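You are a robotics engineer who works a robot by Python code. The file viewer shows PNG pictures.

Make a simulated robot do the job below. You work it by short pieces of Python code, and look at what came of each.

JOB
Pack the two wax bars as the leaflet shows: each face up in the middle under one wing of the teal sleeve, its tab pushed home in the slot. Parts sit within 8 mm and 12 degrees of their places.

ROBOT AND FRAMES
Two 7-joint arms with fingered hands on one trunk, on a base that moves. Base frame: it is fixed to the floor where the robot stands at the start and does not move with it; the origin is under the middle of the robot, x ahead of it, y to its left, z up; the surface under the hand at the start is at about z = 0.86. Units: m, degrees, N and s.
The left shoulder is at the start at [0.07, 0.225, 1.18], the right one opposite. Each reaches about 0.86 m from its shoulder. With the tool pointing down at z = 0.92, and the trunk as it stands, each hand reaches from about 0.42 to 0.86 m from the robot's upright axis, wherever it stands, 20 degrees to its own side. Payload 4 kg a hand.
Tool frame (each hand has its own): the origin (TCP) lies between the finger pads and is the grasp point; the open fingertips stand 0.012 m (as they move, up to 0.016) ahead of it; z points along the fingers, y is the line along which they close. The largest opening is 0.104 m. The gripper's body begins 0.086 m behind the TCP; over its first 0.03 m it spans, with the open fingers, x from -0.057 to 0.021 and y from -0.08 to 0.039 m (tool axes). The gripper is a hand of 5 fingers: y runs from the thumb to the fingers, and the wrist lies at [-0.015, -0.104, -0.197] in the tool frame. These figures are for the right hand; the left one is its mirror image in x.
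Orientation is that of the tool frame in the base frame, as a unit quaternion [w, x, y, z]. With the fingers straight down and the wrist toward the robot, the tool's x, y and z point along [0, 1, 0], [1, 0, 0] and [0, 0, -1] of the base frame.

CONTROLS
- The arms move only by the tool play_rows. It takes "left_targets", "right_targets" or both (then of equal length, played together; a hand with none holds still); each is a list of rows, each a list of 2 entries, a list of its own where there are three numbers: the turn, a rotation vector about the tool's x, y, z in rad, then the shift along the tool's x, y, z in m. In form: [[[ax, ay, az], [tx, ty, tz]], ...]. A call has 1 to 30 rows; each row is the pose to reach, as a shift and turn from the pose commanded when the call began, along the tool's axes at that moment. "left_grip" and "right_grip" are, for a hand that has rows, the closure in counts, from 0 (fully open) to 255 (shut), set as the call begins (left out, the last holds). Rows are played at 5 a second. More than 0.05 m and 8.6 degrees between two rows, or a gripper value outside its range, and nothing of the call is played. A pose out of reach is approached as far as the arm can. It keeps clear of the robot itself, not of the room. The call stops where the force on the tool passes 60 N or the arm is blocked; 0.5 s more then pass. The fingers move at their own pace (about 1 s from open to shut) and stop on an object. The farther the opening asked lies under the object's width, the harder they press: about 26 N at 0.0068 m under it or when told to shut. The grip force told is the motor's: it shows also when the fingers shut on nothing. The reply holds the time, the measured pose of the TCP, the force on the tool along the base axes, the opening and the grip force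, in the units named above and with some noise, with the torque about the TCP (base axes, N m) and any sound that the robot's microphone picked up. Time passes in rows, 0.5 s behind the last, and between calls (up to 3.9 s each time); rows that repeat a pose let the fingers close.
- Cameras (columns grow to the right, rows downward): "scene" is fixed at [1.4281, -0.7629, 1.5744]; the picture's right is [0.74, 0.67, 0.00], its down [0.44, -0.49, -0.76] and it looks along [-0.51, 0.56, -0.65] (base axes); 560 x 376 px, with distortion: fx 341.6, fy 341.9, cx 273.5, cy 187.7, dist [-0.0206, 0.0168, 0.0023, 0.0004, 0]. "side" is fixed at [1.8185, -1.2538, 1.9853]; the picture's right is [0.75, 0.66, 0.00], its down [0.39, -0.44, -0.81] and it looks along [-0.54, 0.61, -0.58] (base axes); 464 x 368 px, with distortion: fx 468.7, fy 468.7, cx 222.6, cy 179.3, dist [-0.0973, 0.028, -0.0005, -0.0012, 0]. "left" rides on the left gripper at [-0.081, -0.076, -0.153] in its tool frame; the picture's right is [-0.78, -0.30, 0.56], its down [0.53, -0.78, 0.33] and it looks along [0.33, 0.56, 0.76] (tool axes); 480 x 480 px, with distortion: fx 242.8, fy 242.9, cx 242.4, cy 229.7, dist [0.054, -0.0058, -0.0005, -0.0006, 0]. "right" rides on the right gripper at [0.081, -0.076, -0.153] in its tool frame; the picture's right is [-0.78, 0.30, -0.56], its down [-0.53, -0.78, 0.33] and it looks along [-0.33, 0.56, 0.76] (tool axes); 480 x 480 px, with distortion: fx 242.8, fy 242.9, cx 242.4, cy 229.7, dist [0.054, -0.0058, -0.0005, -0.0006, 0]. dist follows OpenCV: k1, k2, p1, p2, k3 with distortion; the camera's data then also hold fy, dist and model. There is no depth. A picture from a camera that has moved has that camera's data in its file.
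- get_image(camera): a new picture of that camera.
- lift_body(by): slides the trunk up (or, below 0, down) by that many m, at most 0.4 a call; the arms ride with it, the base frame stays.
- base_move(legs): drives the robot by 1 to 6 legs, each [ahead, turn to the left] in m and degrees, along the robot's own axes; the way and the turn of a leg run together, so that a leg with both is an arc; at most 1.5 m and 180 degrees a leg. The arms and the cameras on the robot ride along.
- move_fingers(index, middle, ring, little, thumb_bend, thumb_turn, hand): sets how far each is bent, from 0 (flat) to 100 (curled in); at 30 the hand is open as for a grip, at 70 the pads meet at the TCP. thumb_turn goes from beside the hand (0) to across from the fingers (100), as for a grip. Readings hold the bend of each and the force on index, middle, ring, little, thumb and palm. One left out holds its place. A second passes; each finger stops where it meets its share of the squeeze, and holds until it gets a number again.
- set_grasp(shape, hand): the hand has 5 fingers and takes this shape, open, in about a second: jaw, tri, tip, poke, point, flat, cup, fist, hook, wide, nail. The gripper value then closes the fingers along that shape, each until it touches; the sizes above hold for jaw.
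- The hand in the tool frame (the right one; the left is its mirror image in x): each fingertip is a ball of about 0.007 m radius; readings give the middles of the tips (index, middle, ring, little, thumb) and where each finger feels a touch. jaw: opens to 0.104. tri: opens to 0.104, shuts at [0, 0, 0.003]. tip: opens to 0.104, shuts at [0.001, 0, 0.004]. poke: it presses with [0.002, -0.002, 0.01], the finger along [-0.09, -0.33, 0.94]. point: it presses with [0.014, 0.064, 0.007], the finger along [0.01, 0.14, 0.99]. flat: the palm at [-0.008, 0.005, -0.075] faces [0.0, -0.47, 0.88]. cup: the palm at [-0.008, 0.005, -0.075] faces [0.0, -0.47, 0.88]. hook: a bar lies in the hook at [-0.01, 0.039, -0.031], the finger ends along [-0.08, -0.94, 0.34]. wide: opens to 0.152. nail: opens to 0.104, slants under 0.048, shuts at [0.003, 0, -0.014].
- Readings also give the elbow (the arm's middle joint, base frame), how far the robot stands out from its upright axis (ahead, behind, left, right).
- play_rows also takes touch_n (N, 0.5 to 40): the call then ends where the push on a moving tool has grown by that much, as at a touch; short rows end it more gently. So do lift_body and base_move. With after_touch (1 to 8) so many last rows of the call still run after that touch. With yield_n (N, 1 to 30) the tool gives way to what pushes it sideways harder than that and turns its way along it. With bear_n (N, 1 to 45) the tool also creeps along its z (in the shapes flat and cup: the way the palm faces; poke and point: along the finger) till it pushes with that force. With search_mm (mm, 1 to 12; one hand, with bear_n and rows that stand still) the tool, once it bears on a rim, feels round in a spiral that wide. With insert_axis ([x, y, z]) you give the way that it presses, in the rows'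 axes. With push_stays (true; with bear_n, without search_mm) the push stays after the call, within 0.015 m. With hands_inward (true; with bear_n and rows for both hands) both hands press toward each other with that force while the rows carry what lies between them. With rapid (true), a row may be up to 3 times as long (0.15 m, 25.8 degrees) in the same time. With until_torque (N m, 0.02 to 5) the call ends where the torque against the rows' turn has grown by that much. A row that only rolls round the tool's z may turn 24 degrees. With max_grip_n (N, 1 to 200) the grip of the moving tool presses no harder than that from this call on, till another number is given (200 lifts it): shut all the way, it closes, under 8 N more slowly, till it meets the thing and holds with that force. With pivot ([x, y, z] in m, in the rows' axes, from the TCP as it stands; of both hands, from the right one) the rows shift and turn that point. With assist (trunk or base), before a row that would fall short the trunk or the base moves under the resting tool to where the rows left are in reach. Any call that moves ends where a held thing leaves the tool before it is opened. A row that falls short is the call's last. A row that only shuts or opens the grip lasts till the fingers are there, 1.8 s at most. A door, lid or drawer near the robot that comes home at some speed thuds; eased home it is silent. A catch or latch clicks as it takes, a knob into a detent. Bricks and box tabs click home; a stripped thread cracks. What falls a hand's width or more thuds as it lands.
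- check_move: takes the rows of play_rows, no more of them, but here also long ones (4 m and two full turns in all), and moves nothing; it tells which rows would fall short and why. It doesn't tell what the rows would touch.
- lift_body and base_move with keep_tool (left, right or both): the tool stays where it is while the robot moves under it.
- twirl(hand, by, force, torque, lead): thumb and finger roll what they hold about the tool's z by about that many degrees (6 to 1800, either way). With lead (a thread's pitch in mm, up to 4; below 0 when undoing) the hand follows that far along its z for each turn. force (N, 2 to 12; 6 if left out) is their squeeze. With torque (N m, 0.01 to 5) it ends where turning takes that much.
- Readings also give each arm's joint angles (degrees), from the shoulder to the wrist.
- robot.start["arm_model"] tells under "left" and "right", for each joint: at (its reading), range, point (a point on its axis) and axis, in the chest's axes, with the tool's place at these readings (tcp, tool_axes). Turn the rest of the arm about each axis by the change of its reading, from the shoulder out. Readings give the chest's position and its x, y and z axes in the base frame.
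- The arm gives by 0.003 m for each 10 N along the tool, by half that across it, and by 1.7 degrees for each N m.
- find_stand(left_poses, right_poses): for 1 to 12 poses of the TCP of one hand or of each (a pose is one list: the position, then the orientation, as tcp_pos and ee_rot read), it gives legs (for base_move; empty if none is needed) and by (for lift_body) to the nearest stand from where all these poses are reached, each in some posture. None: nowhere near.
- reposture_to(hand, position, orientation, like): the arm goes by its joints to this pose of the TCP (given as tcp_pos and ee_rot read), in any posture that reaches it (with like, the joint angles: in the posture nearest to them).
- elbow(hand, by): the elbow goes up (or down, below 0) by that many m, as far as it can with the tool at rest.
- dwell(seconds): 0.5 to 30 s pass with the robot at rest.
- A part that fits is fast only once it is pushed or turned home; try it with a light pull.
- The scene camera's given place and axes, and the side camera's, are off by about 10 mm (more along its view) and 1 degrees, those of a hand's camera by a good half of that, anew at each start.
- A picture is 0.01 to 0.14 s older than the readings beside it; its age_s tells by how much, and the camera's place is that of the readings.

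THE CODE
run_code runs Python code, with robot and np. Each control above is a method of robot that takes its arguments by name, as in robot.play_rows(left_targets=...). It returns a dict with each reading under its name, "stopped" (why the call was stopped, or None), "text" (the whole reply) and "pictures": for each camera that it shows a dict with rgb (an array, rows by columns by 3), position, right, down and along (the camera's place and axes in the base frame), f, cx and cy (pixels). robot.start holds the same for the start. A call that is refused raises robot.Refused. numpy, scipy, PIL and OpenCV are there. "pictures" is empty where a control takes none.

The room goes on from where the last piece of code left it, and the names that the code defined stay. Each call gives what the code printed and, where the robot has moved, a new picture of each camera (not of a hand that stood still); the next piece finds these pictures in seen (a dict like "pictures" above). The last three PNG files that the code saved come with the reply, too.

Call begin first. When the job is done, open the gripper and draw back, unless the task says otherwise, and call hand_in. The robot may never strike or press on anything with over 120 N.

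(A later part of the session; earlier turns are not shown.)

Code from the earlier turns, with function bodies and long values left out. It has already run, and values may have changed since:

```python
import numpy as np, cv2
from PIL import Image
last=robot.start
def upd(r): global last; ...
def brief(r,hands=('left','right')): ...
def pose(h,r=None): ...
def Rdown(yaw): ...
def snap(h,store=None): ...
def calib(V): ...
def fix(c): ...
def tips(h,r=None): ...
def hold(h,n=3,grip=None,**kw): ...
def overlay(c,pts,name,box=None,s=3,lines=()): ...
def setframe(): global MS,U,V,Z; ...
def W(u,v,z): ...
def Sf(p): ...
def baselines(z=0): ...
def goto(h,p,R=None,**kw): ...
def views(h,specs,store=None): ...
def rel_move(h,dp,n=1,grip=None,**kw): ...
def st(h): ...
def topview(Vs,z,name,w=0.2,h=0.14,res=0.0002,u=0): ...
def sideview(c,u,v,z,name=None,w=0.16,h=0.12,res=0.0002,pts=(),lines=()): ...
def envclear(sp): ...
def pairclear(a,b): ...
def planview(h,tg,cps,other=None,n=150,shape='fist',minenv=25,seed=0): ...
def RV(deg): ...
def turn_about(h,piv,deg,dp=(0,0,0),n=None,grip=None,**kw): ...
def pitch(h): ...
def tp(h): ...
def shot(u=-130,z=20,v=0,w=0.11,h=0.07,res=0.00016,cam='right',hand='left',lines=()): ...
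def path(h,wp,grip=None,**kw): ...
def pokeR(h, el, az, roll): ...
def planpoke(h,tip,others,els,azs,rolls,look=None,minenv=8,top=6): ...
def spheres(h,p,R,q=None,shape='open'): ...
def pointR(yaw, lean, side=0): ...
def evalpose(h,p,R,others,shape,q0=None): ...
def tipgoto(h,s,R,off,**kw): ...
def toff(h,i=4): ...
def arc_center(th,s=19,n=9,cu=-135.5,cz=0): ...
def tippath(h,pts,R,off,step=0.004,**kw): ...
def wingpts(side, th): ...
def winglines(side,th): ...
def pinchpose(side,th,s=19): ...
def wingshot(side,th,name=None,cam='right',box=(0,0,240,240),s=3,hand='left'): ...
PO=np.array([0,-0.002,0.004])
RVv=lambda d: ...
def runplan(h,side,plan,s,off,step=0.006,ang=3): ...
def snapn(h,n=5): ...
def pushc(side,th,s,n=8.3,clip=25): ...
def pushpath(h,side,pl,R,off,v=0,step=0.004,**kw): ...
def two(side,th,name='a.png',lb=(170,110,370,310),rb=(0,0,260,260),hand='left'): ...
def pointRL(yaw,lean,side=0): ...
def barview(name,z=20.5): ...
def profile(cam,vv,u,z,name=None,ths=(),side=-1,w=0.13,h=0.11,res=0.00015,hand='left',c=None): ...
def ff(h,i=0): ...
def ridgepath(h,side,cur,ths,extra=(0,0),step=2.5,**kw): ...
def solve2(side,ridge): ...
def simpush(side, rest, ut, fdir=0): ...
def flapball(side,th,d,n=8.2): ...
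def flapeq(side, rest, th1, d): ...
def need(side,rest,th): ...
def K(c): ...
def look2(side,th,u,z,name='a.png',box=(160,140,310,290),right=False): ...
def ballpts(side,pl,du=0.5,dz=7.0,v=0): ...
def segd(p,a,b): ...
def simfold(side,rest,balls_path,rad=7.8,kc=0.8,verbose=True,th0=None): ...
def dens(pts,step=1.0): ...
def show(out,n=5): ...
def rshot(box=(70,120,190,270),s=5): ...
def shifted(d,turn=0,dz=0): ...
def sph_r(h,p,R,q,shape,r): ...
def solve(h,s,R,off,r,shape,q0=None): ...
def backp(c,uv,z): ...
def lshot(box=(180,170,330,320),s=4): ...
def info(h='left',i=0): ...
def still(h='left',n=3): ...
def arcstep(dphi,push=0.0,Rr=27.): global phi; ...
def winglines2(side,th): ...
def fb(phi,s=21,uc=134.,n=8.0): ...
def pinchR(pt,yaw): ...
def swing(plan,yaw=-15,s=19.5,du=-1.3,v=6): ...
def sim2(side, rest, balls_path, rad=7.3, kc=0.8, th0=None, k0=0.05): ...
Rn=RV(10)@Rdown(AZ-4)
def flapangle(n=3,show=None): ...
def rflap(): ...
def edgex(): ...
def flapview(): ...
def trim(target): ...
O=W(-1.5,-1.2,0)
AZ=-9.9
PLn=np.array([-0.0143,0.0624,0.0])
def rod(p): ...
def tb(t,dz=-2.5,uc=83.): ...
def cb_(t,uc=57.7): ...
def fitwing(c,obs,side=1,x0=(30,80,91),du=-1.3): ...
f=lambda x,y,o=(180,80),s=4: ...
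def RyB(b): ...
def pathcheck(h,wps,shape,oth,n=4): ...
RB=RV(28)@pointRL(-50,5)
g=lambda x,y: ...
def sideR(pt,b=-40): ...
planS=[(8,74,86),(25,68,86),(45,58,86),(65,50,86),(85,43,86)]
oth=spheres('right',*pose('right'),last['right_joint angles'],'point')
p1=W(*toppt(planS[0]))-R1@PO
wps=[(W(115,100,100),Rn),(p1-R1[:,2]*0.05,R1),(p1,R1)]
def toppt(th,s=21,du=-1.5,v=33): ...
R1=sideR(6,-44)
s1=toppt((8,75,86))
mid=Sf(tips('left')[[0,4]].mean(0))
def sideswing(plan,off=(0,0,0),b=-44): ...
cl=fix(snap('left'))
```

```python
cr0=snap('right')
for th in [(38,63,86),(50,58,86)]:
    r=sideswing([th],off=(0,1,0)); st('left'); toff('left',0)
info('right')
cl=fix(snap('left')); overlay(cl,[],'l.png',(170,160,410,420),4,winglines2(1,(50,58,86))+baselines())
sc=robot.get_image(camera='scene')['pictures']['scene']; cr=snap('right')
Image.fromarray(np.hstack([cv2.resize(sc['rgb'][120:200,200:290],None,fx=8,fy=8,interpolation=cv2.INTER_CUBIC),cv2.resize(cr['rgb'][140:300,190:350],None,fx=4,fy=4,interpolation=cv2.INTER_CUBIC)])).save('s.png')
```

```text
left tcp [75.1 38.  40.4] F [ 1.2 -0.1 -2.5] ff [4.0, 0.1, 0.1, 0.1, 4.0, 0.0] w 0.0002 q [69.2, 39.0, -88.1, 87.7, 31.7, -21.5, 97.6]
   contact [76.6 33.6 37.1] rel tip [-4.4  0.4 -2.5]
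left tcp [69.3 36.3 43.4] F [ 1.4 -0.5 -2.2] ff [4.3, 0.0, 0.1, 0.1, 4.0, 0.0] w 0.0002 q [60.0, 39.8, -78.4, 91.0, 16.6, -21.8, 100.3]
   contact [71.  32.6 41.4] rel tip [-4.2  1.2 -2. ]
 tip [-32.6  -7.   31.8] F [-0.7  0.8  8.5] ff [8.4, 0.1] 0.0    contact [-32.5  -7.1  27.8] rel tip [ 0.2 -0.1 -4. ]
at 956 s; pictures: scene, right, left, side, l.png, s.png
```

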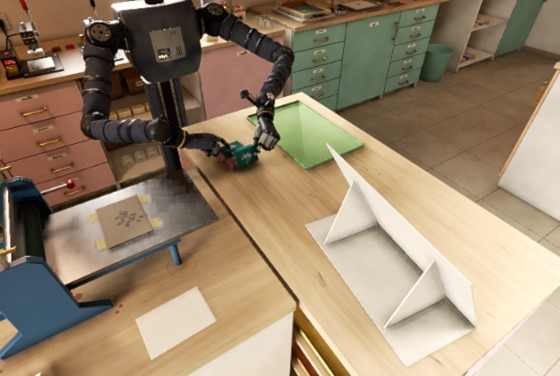

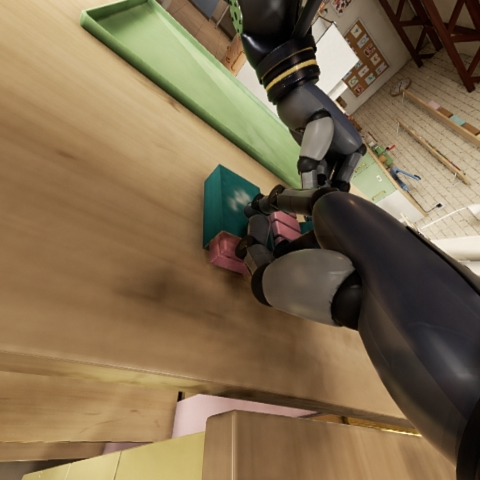

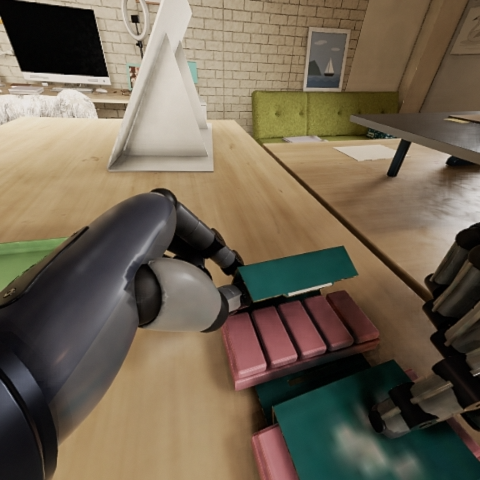

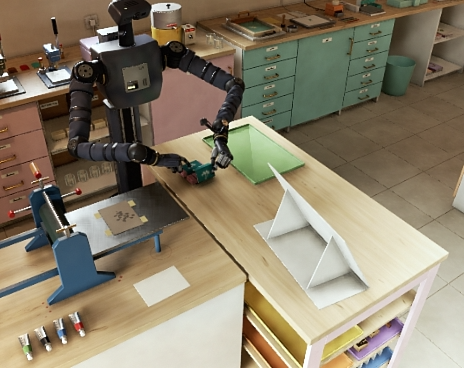

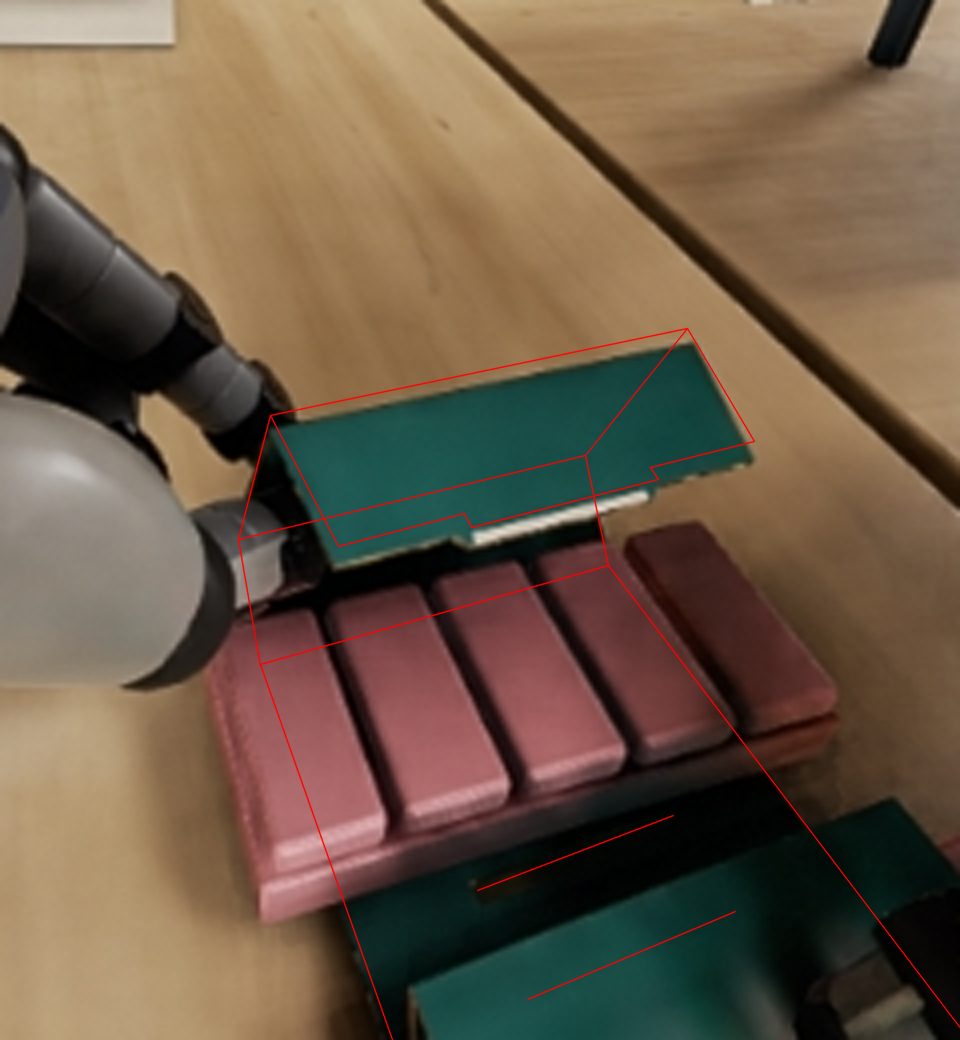

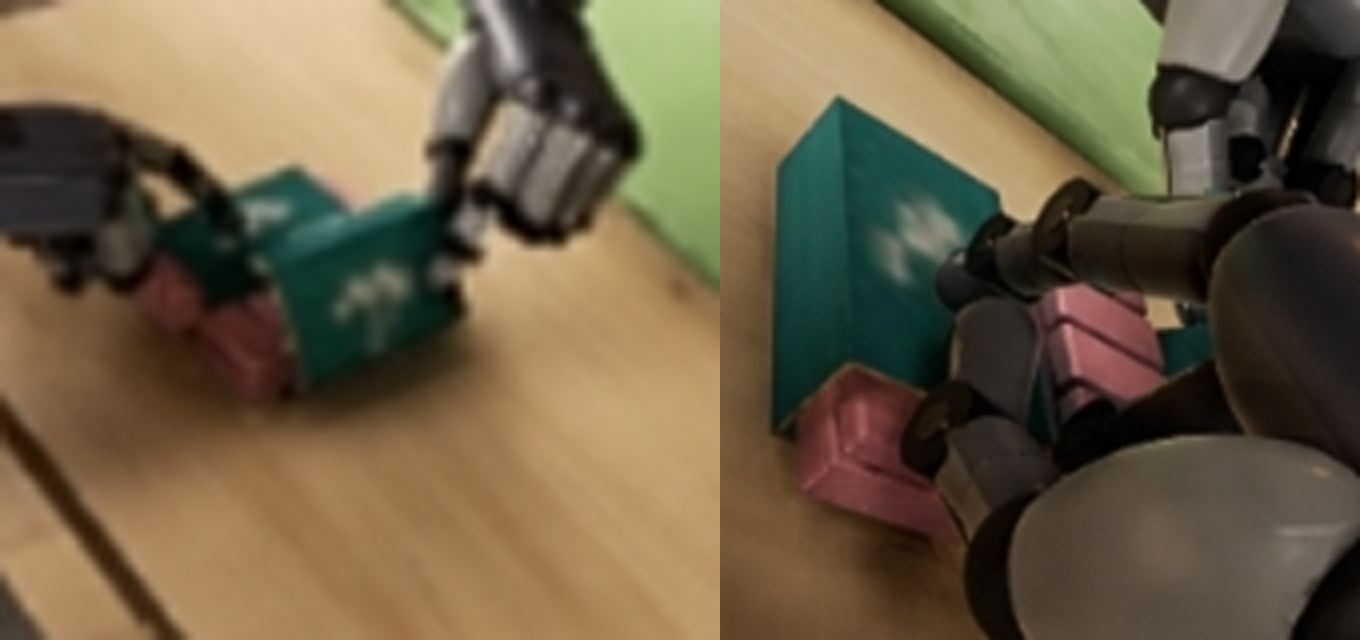

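```python
for th in [(62,53,86),(74,48,86),(84,44,86)]:
    r=sideswing([th],off=(0,1,0)); st('left'); toff('left',0)
    if np.linalg.norm(r['left_contact_force'])>4.5: break
info('right')
cl=fix(snap('left')); overlay(cl,[],'l.png',(170,160,410,420),4,winglines2(1,th)+baselines())
sc=robot.get_image(camera='scene')['pictures']['scene']; cr=snap('right')
Image.fromarray(np.hstack([cv2.resize(sc['rgb'][120:200,200:290],None,fx=8,fy=8,interpolation=cv2.INTER_CUBIC),cv2.resize(cr['rgb'][140:300,190:350],None,fx=4,fy=4,interpolation=cv2.INTER_CUBIC)])).save('s.png')
```

```text
left tcp [60.8 37.2 44.1] F [ 1.4  1.5 -2.2] ff [4.3, 0.0, 0.1, 0.1, 4.0, 0.0] w 0.0002 q [51.4, 39.5, -70.1, 93.9, 2.0, -22.4, 102.9]
   contact [63.  32.6 41.9] rel tip [-3.7  0.2 -2.9]
left tcp [53.6 35.5 45.1] F [ 1.4  0.5 -2.5] ff [4.0, 0.0, 0.0, 0.0, 4.2, 0.0] w 0.0002 q [43.2, 38.1, -62.3, 95.3, -9.9, -20.4, 103.3]
   contact [55.5 31.5 43.4] rel tip [-3.9  0.9 -3. ]
left tcp [47.3 37.7 43.8] F [ 1.7  0.3 -2.5] ff [3.9, 0.1, 0.0, 0.0, 4.1, 0.0] w 0.0002 q [35.1, 35.7, -54.1, 95.9, -20.9, -17.3, 103.0]
   contact [49.3 33.2 42.3] rel tip [-3.5  0.3 -3.4]
 tip [-32.6  -6.5  31.9] F [-1.9  0.5  8.1] ff [8.0, 0.1] 0.1    contact [-31.7  -7.   27.8] rel tip [ 0.9 -0.5 -4.1]
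at 962 s; pictures: scene, left, side, l.png, s.png
```

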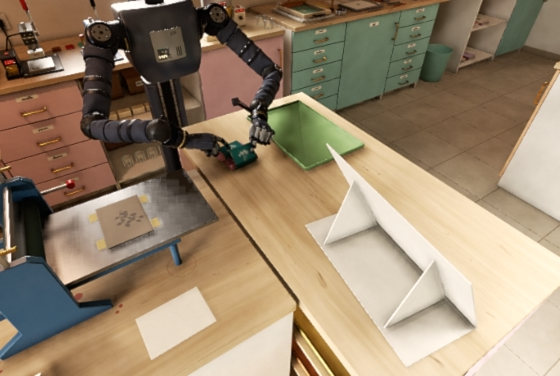

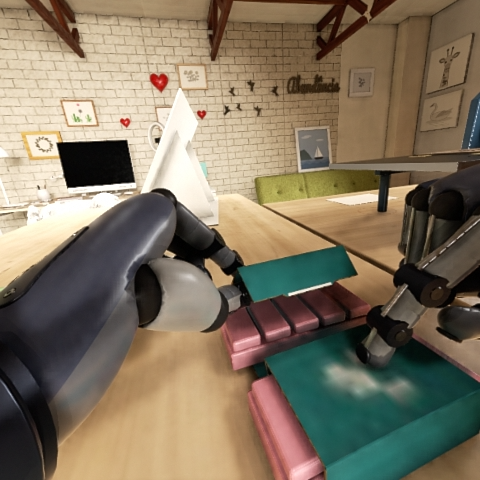

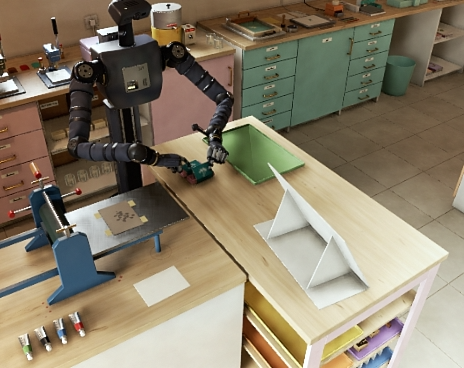

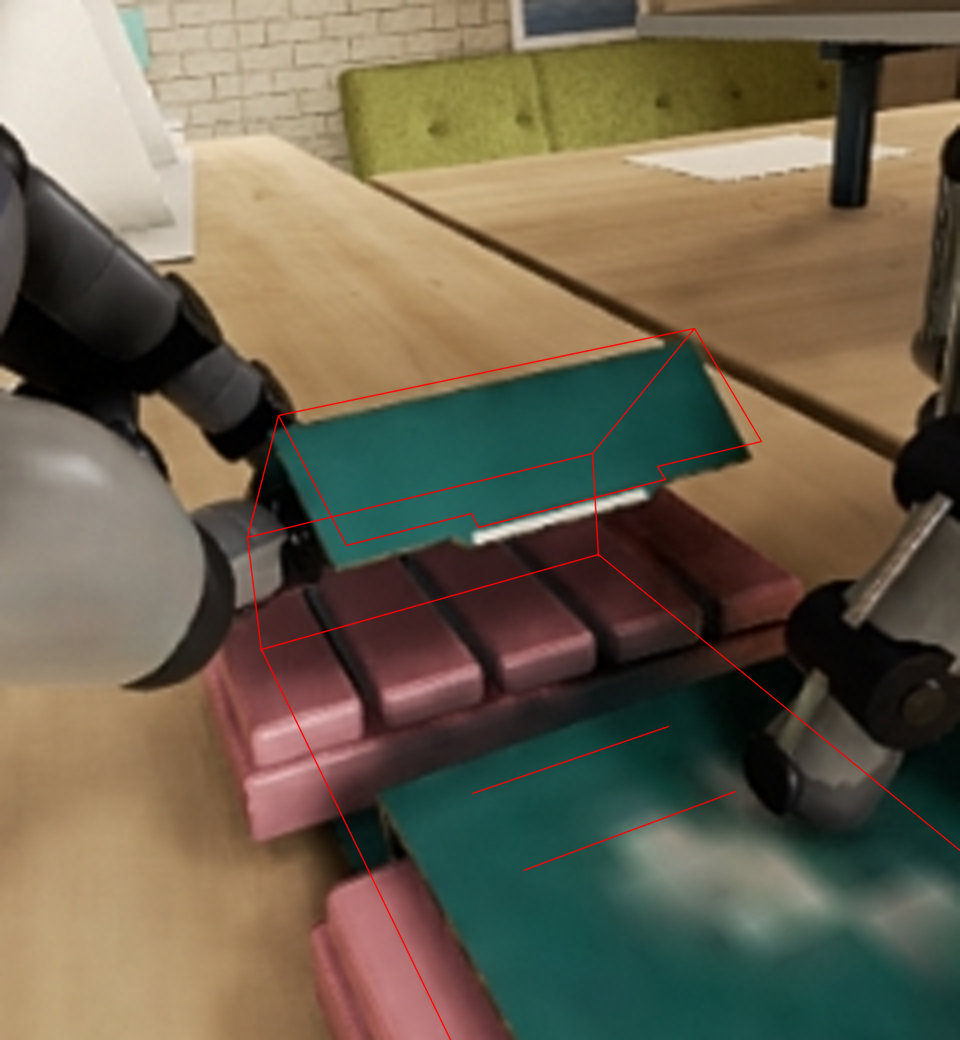

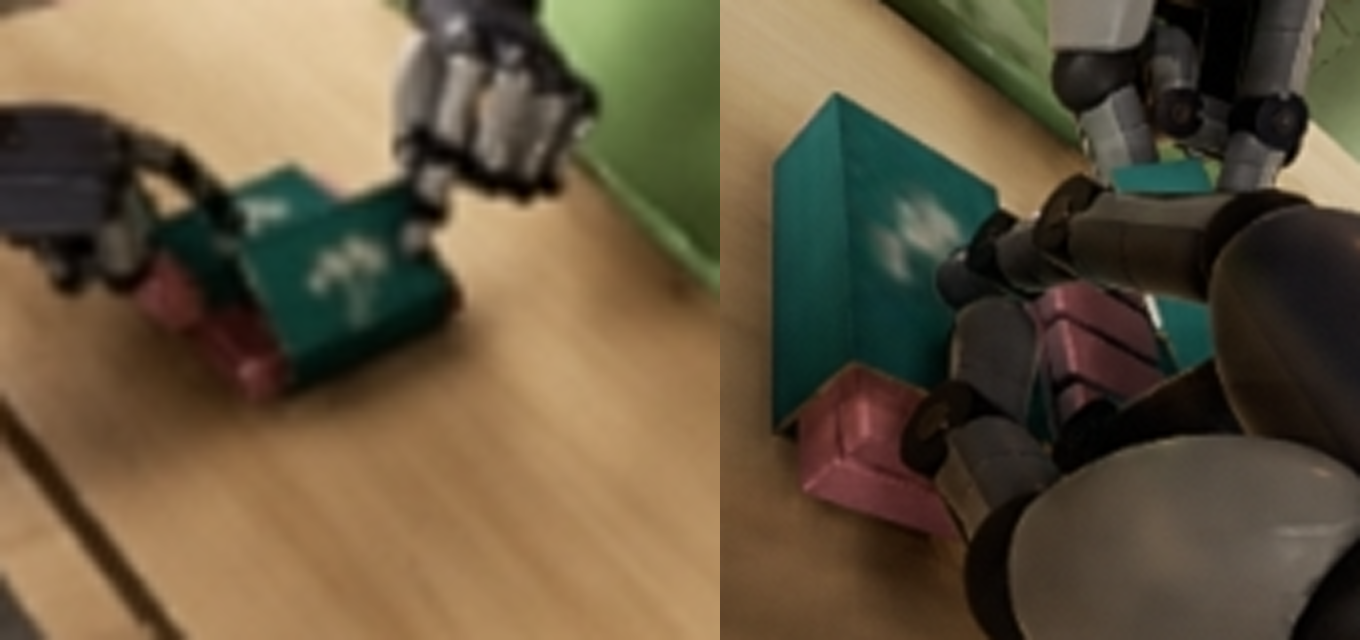

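```python
r=hold('left',3); brief(r); info('left')
cl=fix(snap('left')); cr=fix(snap('right'))
a=overlay(cl,[],None,(100,100,400,400),3,winglines2(1,(80,50,86)))
b=overlay(cr,[],None,(40,60,340,360),3,winglines2(1,(80,50,86)))
Image.fromarray(np.hstack([a,b])).save('a.png')
```

```text
t 962.9 stopped None base [0.0864, -0.0047, -14.5]
  left [0.7189, -0.1097, 0.9038] [0.457, 0.75, 0.472, -0.078] F [2.3, 0.4, -2.5] w 0.0002 gf 4.8
  right [0.6216, -0.2003, 0.8737] [0.031, 0.207, 0.967, 0.146] F [-2.1, 0.6, 8.8] w 0.0958 gf 0.1
 tip [52.8 32.9 45.8] F [ 2.2  0.8 -2.5] ff [3.9, 0.0] 4.2    contact [49.7 33.  42.6] rel tip [-3.1  0.1 -3.2]
at 963 s; pictures: scene, side, a.png
```

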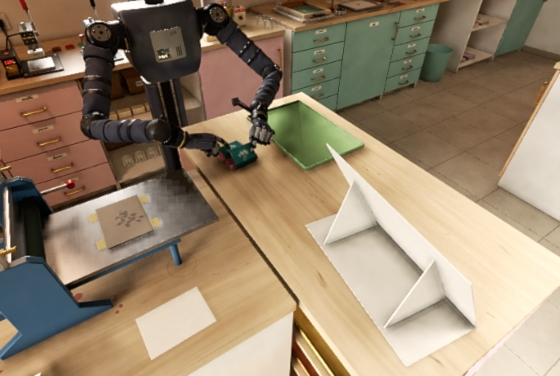

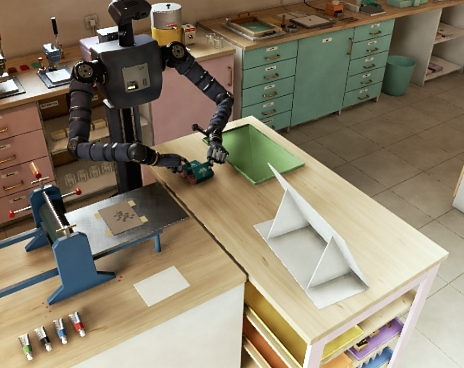

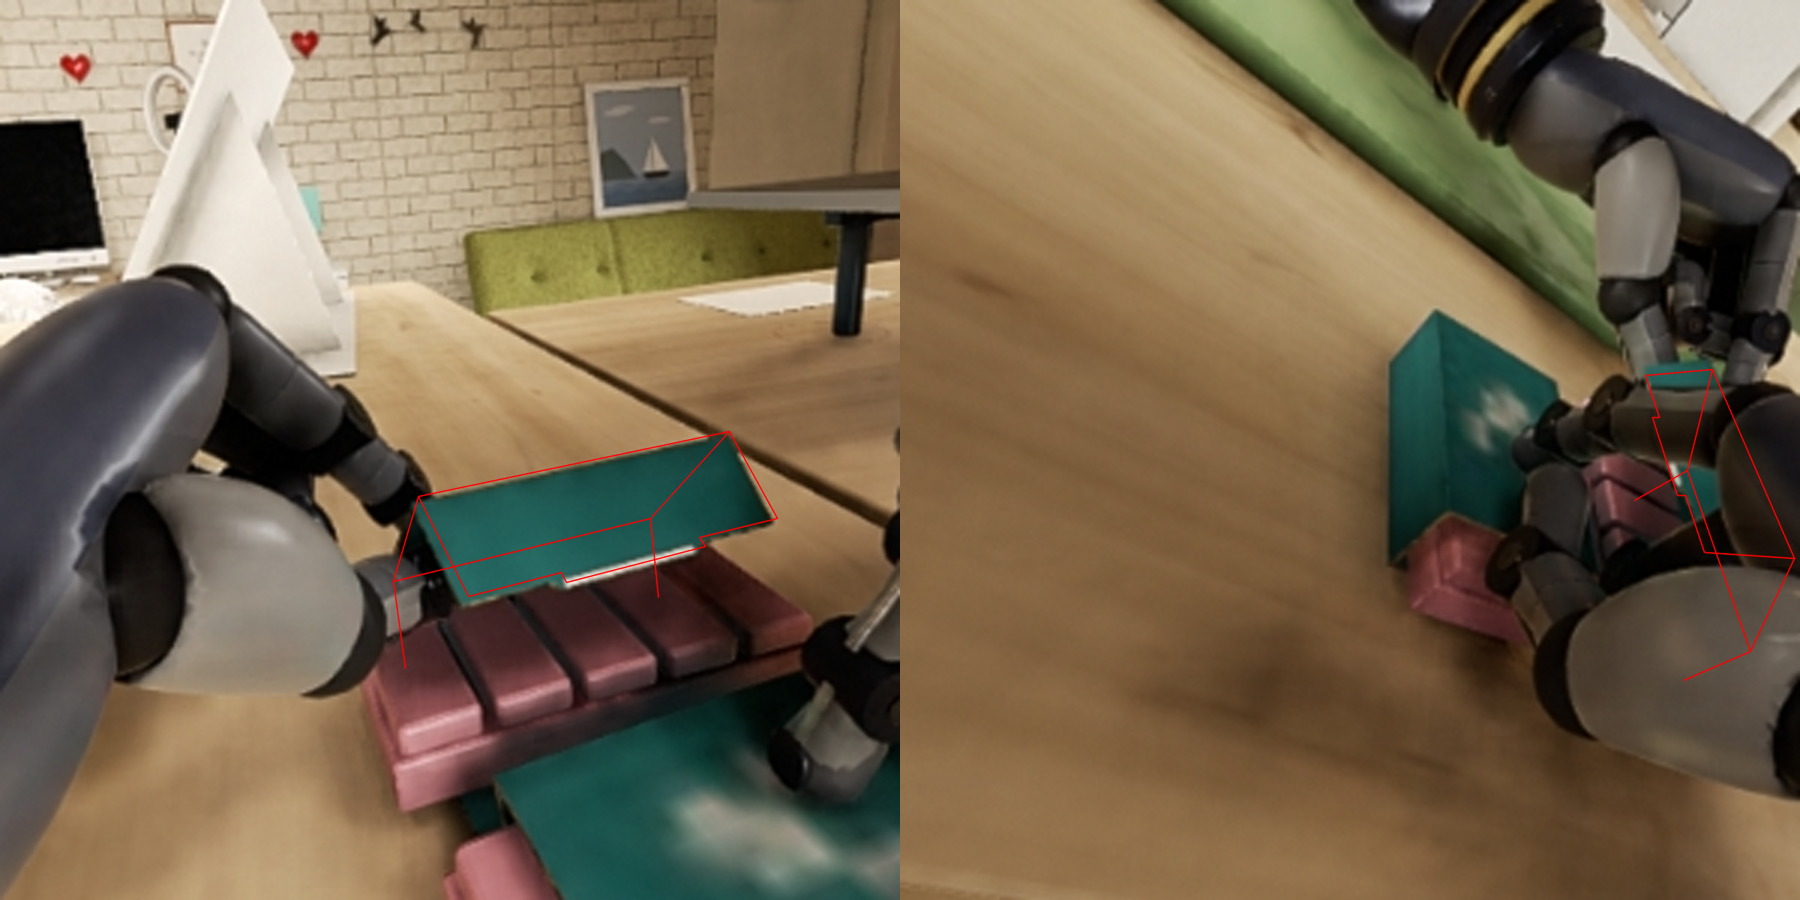

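```python
for th in [(87,43,86),(90,42,86),(93,41,86)]:
    r=sideswing([th],off=(0,1,0)); print(th,end=''); info('left')
cl=fix(snap('left')); cr=fix(snap('right'))
a=overlay(cl,[],None,(150,150,400,400),4,winglines2(1,(88,47,86)))
Image.fromarray(a).save('a.png')
```

```text
(87, 43, 86) tip [50.6 33.1 47.8] F [ 1.8  0.3 -1.4] ff [3.8, 0.1] 4.3    contact [48.  32.7 43.6] rel tip [-2.6 -0.4 -4.2]
(90, 42, 86) tip [47.9 32.  48.1] F [ 2.7  0.3 -3.4] ff [3.7, 0.1] 4.2    contact [45.5 31.2 43.7] rel tip [-2.3 -0.8 -4.4]
(93, 41, 86) tip [46.4 33.1 46.4] F [ 1.4  0.8 -2.3] ff [4.1, 0.1] 4.8    contact [43.2 33.7 42.1] rel tip [-3.2  0.6 -4.3]
at 968 s; pictures: scene, right, left, side, a.png
```

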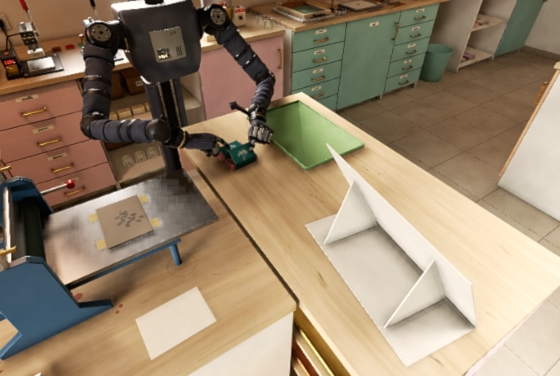

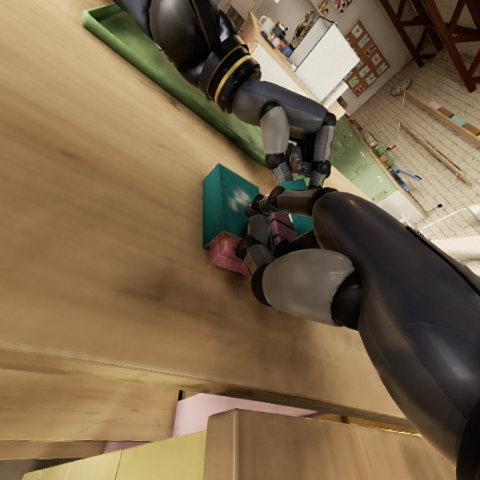

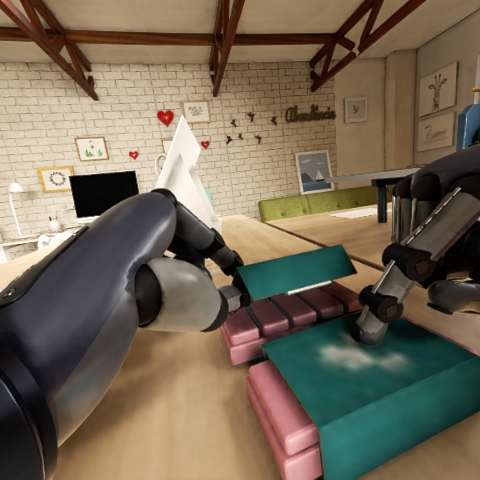

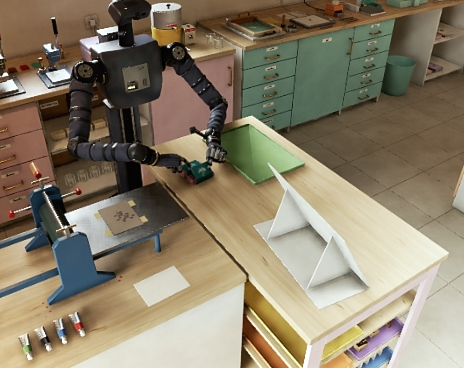

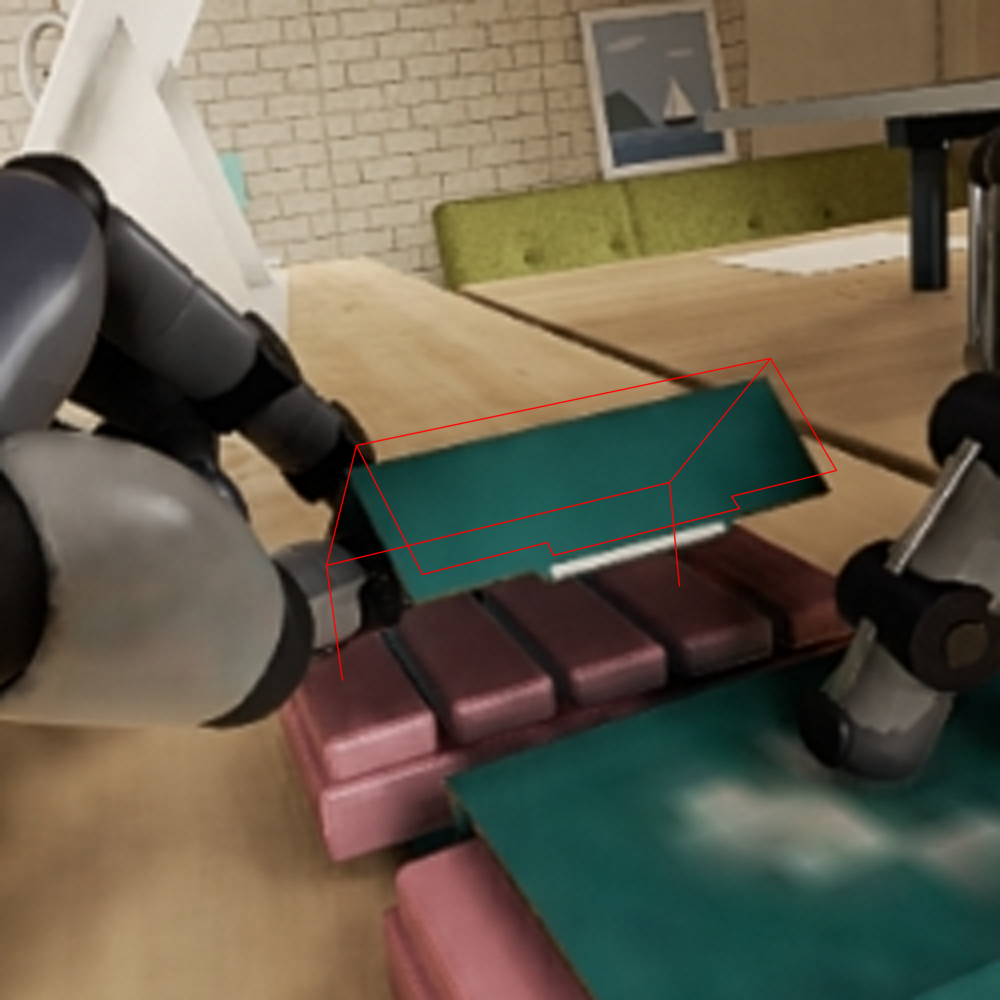

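```python
obs={(2,1):f(352,470,(150,150),4),(2,-1):f(765,376,(150,150),4),(3,-1):f(829,488,(150,150),4),(3,1):f(412,603,(150,150),4)}
print(fitwing(cl,obs,1,(80,55,86)))
print(Sf(tips('left')[4]),Sf(tips('left')[0]))
print(last['left_touch'],last['left_finger forces'])
```

```text
(array([78.6, 61.2, 81.8,  1.5, -0. ]), array([-0.5, -0.7, -0.1,  0.6, -0. ,  1.2,  0.9, -1. ,  1. , -0. ]))
[38.3526 35.9764 36.3493] [46.4122 33.0931 46.4214]
[[-0.0014, 0.0004, 0.0041], None, None, None, [-0.0005, -0.0019, 0.0031]] [4.1, 0.1, 0.0, 0.0, 4.8, 0.0]
at 968 s; pictures: none, as the robot has not moved
```

```python
def sideswing2(plan,s,off=(0,0,0),b=-44):
    w=[]
    for th in plan:
        R=sideR(90-th[0]-th[1],b); w.append((W(*(np.array(toppt(th,s))+off))-R@PO,R))
    r=goto('left',w[-1][0],w[-1][1],via=w[:-1],step=0.002,ang=2.5)
    return hold('left',3)
p,R=pose('left'); print(Sf(p+R@PO), toppt((78.6,61.2,82),25.7))
for th in [(72,62,86),(65,63,86),(58,64,86)]:
    r=sideswing2([th],25.7,off=(0,1,0)); print(th,end=''); info('left')
cl=fix(snap('left'))
a=overlay(cl,[],None,(150,150,400,400),4,winglines2(1,(58,64,84)))
Image.fromarray(a).save('a.png')
```

```text
[42.0846 34.7712 39.8248] (np.float64(42.95023571183324), 33, np.float64(41.381231762283775))
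(72, 62, 86) tip [51.2 32.8 49.1] F [ 1.6 -0.3 -3. ] ff [3.8, 0.1] 4.8    contact [47.  31.9 47. ] rel tip [-4.2 -0.9 -2.1]
(65, 63, 86) tip [55.5 34.4 47. ] F [-1.6 -1.5 -0.1] ff [4.3, 0.0] 4.4    contact [51.4 33.1 45. ] rel tip [-4.1 -1.3 -2. ]
(58, 64, 86) tip [64.7 32.2 47.9] F [ 0.4  0.1 -1.6] ff [3.9, 0.0] 5.2    contact [59.7 31.1 46.4] rel tip [-5.  -1.  -1.5]
at 975 s; pictures: scene, right, left, side, a.png
```

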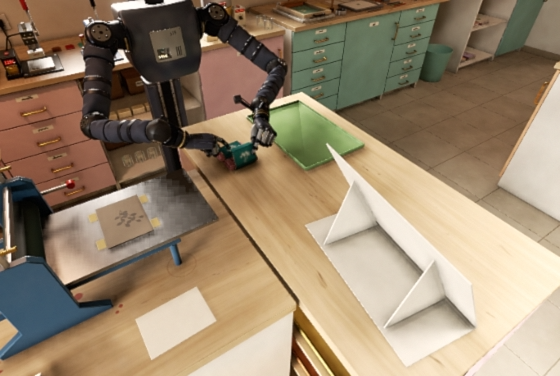

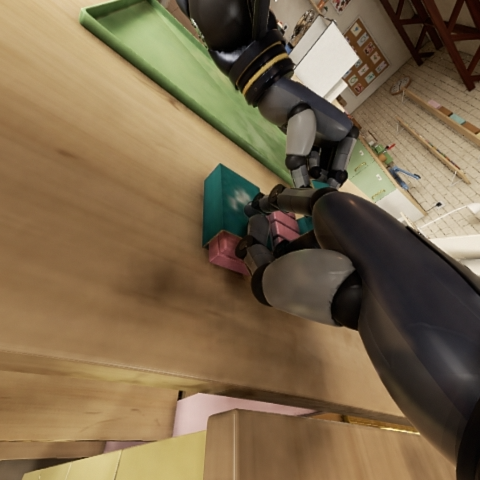

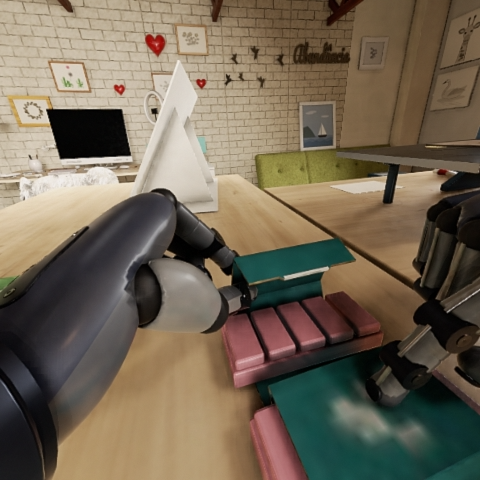

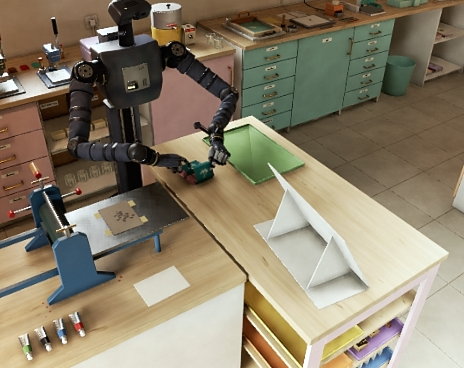

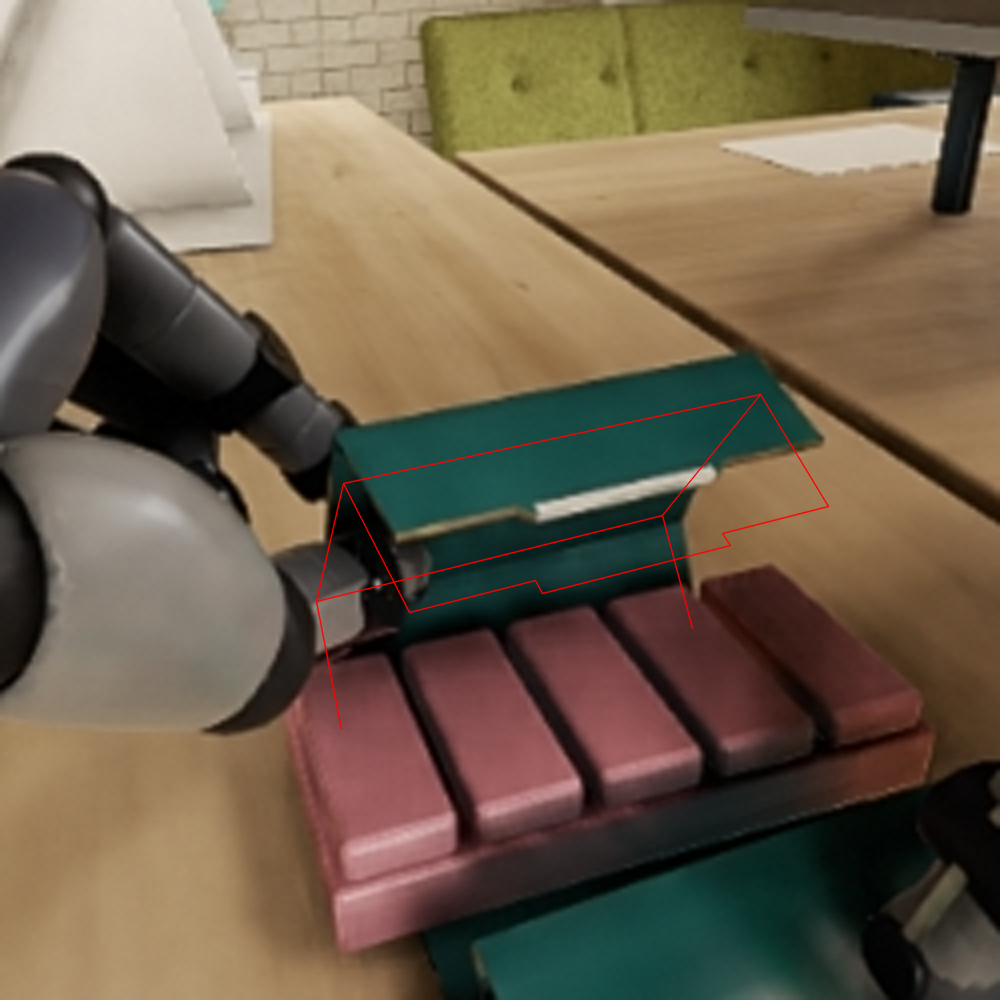

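```python
obs={(2,1):f(337,435,(150,150),4),(2,-1):f(750,352,(150,150),4),(3,-1):f(823,438,(150,150),4),(3,1):f(397,538,(150,150),4),(1,-1):f(681,522,(150,150),4)}
print(fitwing(cl,obs,1,(60,55,86)))
print(Sf(tips('left')[4]),Sf(tips('left')[0]))
r=hold('left',4,grip=215); info('left'); print(Sf(tips('left')[4]),Sf(tips('left')[0]),r['left_grip_width'])
cl=fix(snap('left'))
a=overlay(cl,tips('left')[[0,4]],None,(150,150,400,400),4,[])
Image.fromarray(a).save('a.png')
```

```text
(array([70.5, 38.1, 86.2, -0.1, -0.5]), array([-0.9, -0.4, -0.4, -0.1,  0.4,  0.4,  0.9, -0.2, -0.3,  0.1, -0.1, -0.3]))
[54.511  33.6269 40.3252] [64.6563 32.167  47.8772]
 tip [74.2 33.2 52.7] F [-0.2  0.3  0.1] ff [0.0, 0.1] 0.1 
[45.7996 33.251  37.7381] [74.1977 33.2109 52.6954] 0.0146
at 977 s; pictures: scene, left, side, a.png
```

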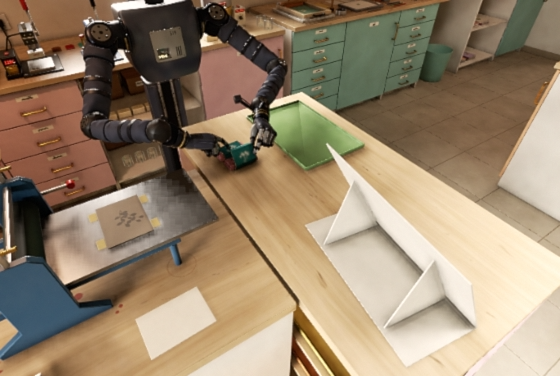

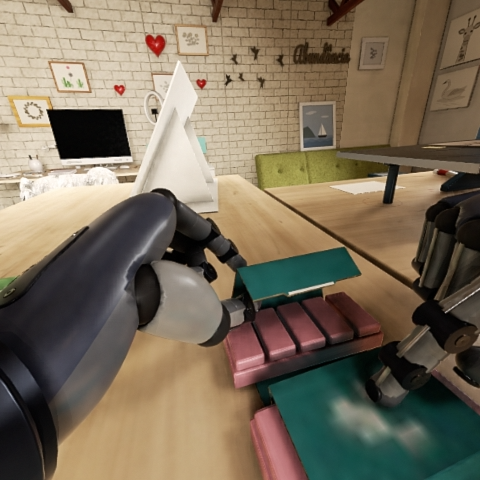

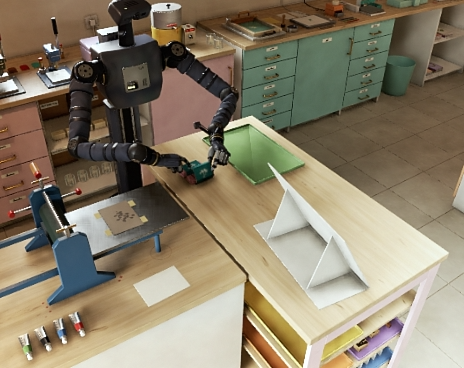

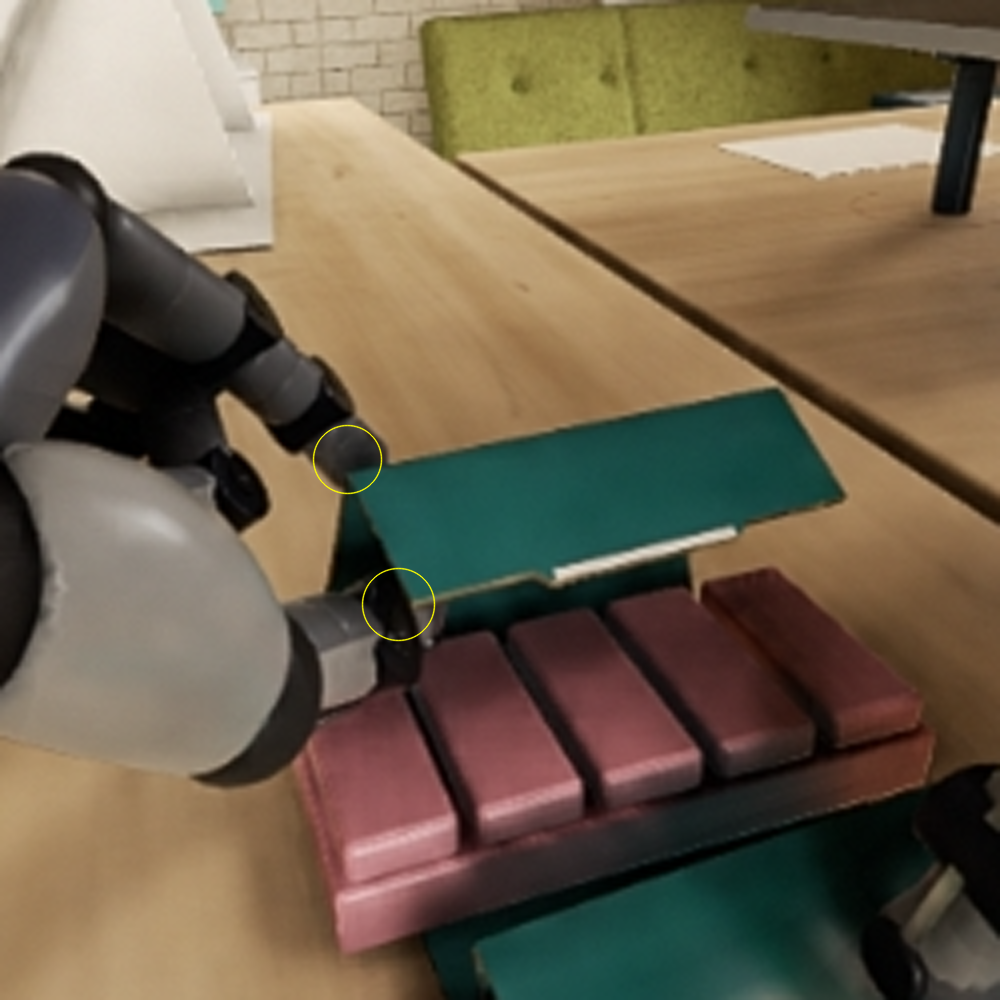

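```python
obs={(2,1):f(350,473,(150,150),4),(2,-1):f(779,388,(150,150),4),(3,-1):f(845,496,(150,150),4),(3,1):f(414,602,(150,150),4)}
print(fitwing(cl,obs,1,(60,55,86)))
p,R=pose('left')
r=goto('left',p+V*0.012+Z*0.002,R,step=0.003); info('left',4)
r=goto('left',p+V*0.035+Z*0.012,R,step=0.004); info('left',4)
r=hold('left',2)
cl=fix(snap('left'))
a=overlay(cl,tips('left')[[0,4]],None,(180,150,430,400),4,[])
Image.fromarray(a).save('a.png')
```

```text
(array([69.7, 48.7, 86.3,  0. , -0. ]), array([-0.4,  0.1, -1.1, -0.9,  0.5,  0.1,  0.8,  0.5,  0. , -0. ]))
 tip [46.2 45.9 39.9] F [ 0.6 -0.5 -0.3] ff [0.0, 0.0] 0.1 
 tip [46.1 68.4 49.6] F [ 1.2  0.3 -0.3] ff [0.0, 0.1] 0.0
at 981 s; pictures: scene, left, side, a.png
```

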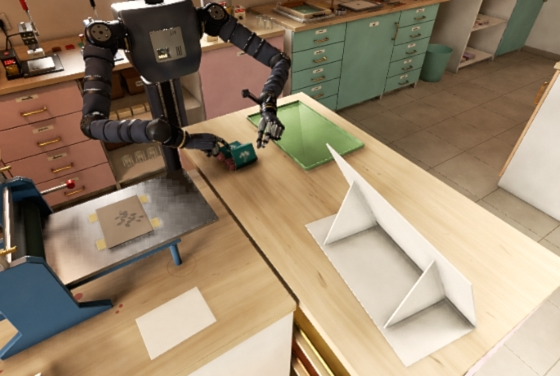

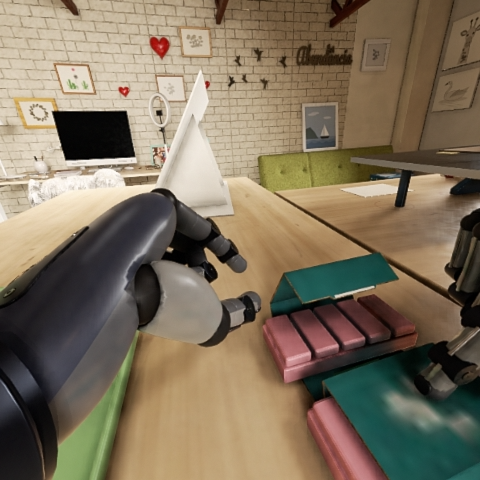

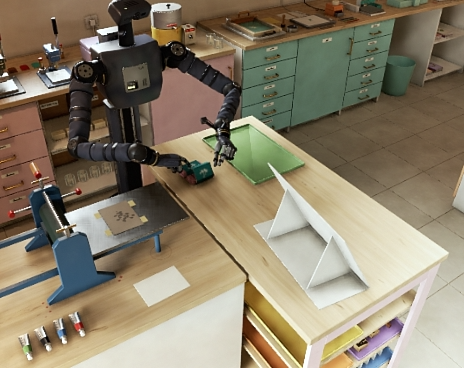

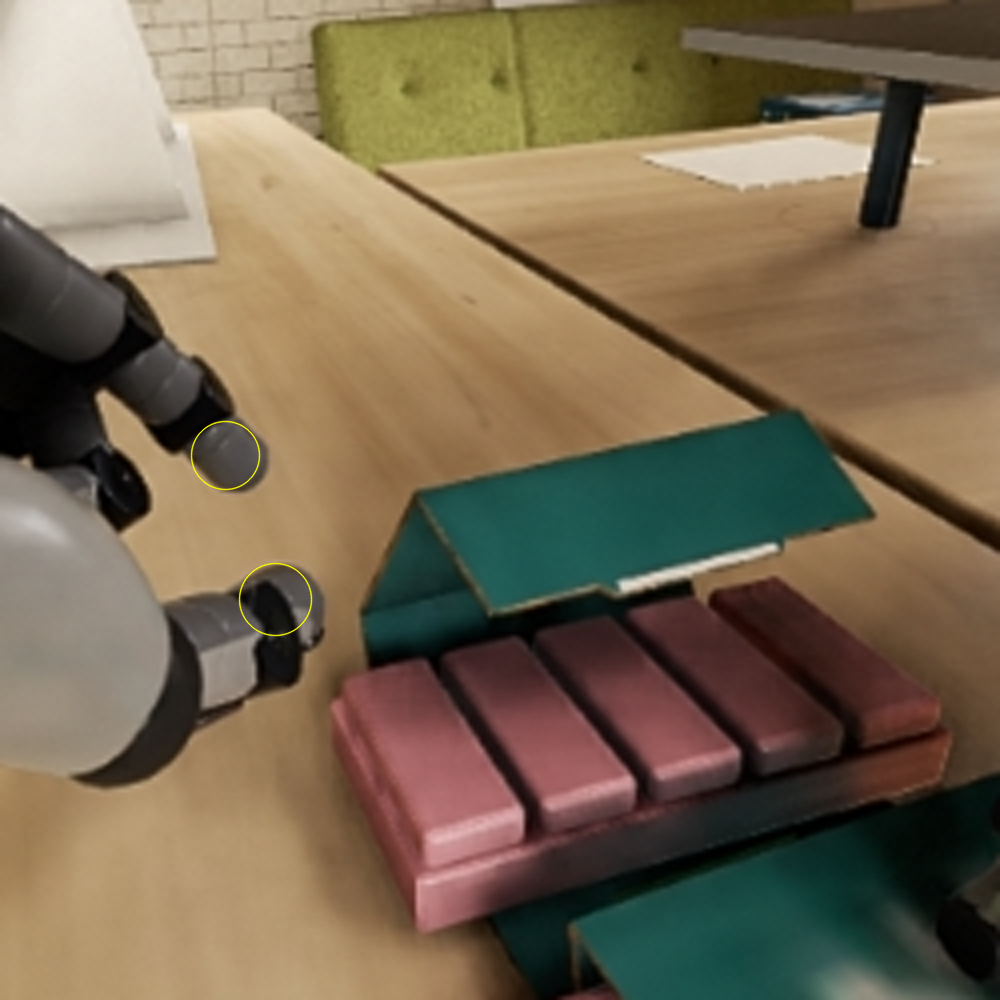

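```python
obs={(2,1):f(417,494,(180,150),4),(2,-1):f(800,410,(180,150),4),(3,-1):f(875,514,(180,150),4),(3,1):f(492,613,(180,150),4),(1,1):f(361,612,(180,150),4)}
print(fitwing(cl,obs,1,(60,55,86)))
for nm,px,zs in [('inner bottom +v',(418,933),(1,)),('inner ledge +v',(416,877),(11,12,13,14)),('inner bottom -v',(944,782),(1,)),('inner ledge -v',(950,732),(11,12,13,14)),('outer ledge +v',(332,702),(11,12,13,14)),('rib top inner +v',(428,842),(18,19,20,21,22)),('rib top outer +v',(345,680),(18,19,20,21,22)),('rib top inner -v',(938,703),(18,19,20,21,22)),('rib top outer -v',(778,578),(18,19,20,21,22))]:
    uv=f(*px,(180,150),4)
    print(nm,[Sf(backp(cl,uv,O[2]+z/1000)).round(1).tolist() for z in zs])
```

```text
(array([70.2, 49.1, 86.8,  0.5,  0. ]), array([-0. , -0.6, -1.2, -0.7,  0.1,  0.4,  1.5,  0.5, -0.5,  0.2,  0.3,  0. ]))
inner bottom +v [[12.9, 56.2, 1.0]]
inner ledge +v [[15.2, 55.5, 11.0], [14.5, 55.9, 12.0], [13.7, 56.3, 13.0], [13.0, 56.7, 14.0]]
inner bottom -v [[6.5, -53.9, 1.0]]
inner ledge -v [[8.5, -55.4, 11.0], [7.9, -54.3, 12.0], [7.2, -53.2, 13.0], [6.5, -52.0, 14.0]]
outer ledge +v [[57.1, 53.0, 11.0], [56.1, 53.4, 12.0], [55.1, 53.8, 13.0], [54.1, 54.3, 14.0]]
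rib top inner +v [[15.2, 53.4, 18.0], [14.4, 53.8, 19.0], [13.7, 54.2, 20.0], [12.9, 54.6, 21.0], [12.2, 55.1, 22.0]]
rib top outer +v [[54.8, 51.0, 18.0], [53.8, 51.4, 19.0], [52.8, 51.9, 20.0], [51.8, 52.3, 21.0], [50.7, 52.8, 22.0]]
rib top inner -v [[9.8, -52.2, 18.0], [9.1, -51.0, 19.0], [8.3, -49.9, 20.0], [7.6, -48.7, 21.0], [6.9, -47.6, 22.0]]
rib top outer -v [[49.8, -55.1, 18.0], [48.8, -53.9, 19.0], [47.8, -52.7, 20.0], [46.8, -51.6, 21.0], [45.8, -50.4, 22.0]]
at 981 s; pictures: none, as the robot has not moved
```

```python
print(Sf(tips('right')[0]), Sf(tips('right')).round(0).tolist())
oth=spheres('left',np.array(last['left_joint angles'],float),'tip') if False else None
```

```text
[-33.2768  -6.1731  31.4154] [[-33.0, -6.0, 31.0], [-31.0, -92.0, 66.0], [-16.0, -101.0, 70.0], [-6.0, -105.0, 74.0], [-47.0, -42.0, 48.0]]
(h, p, R, q=None, shape='open')
at 981 s; pictures: none, as the robot has not moved
```

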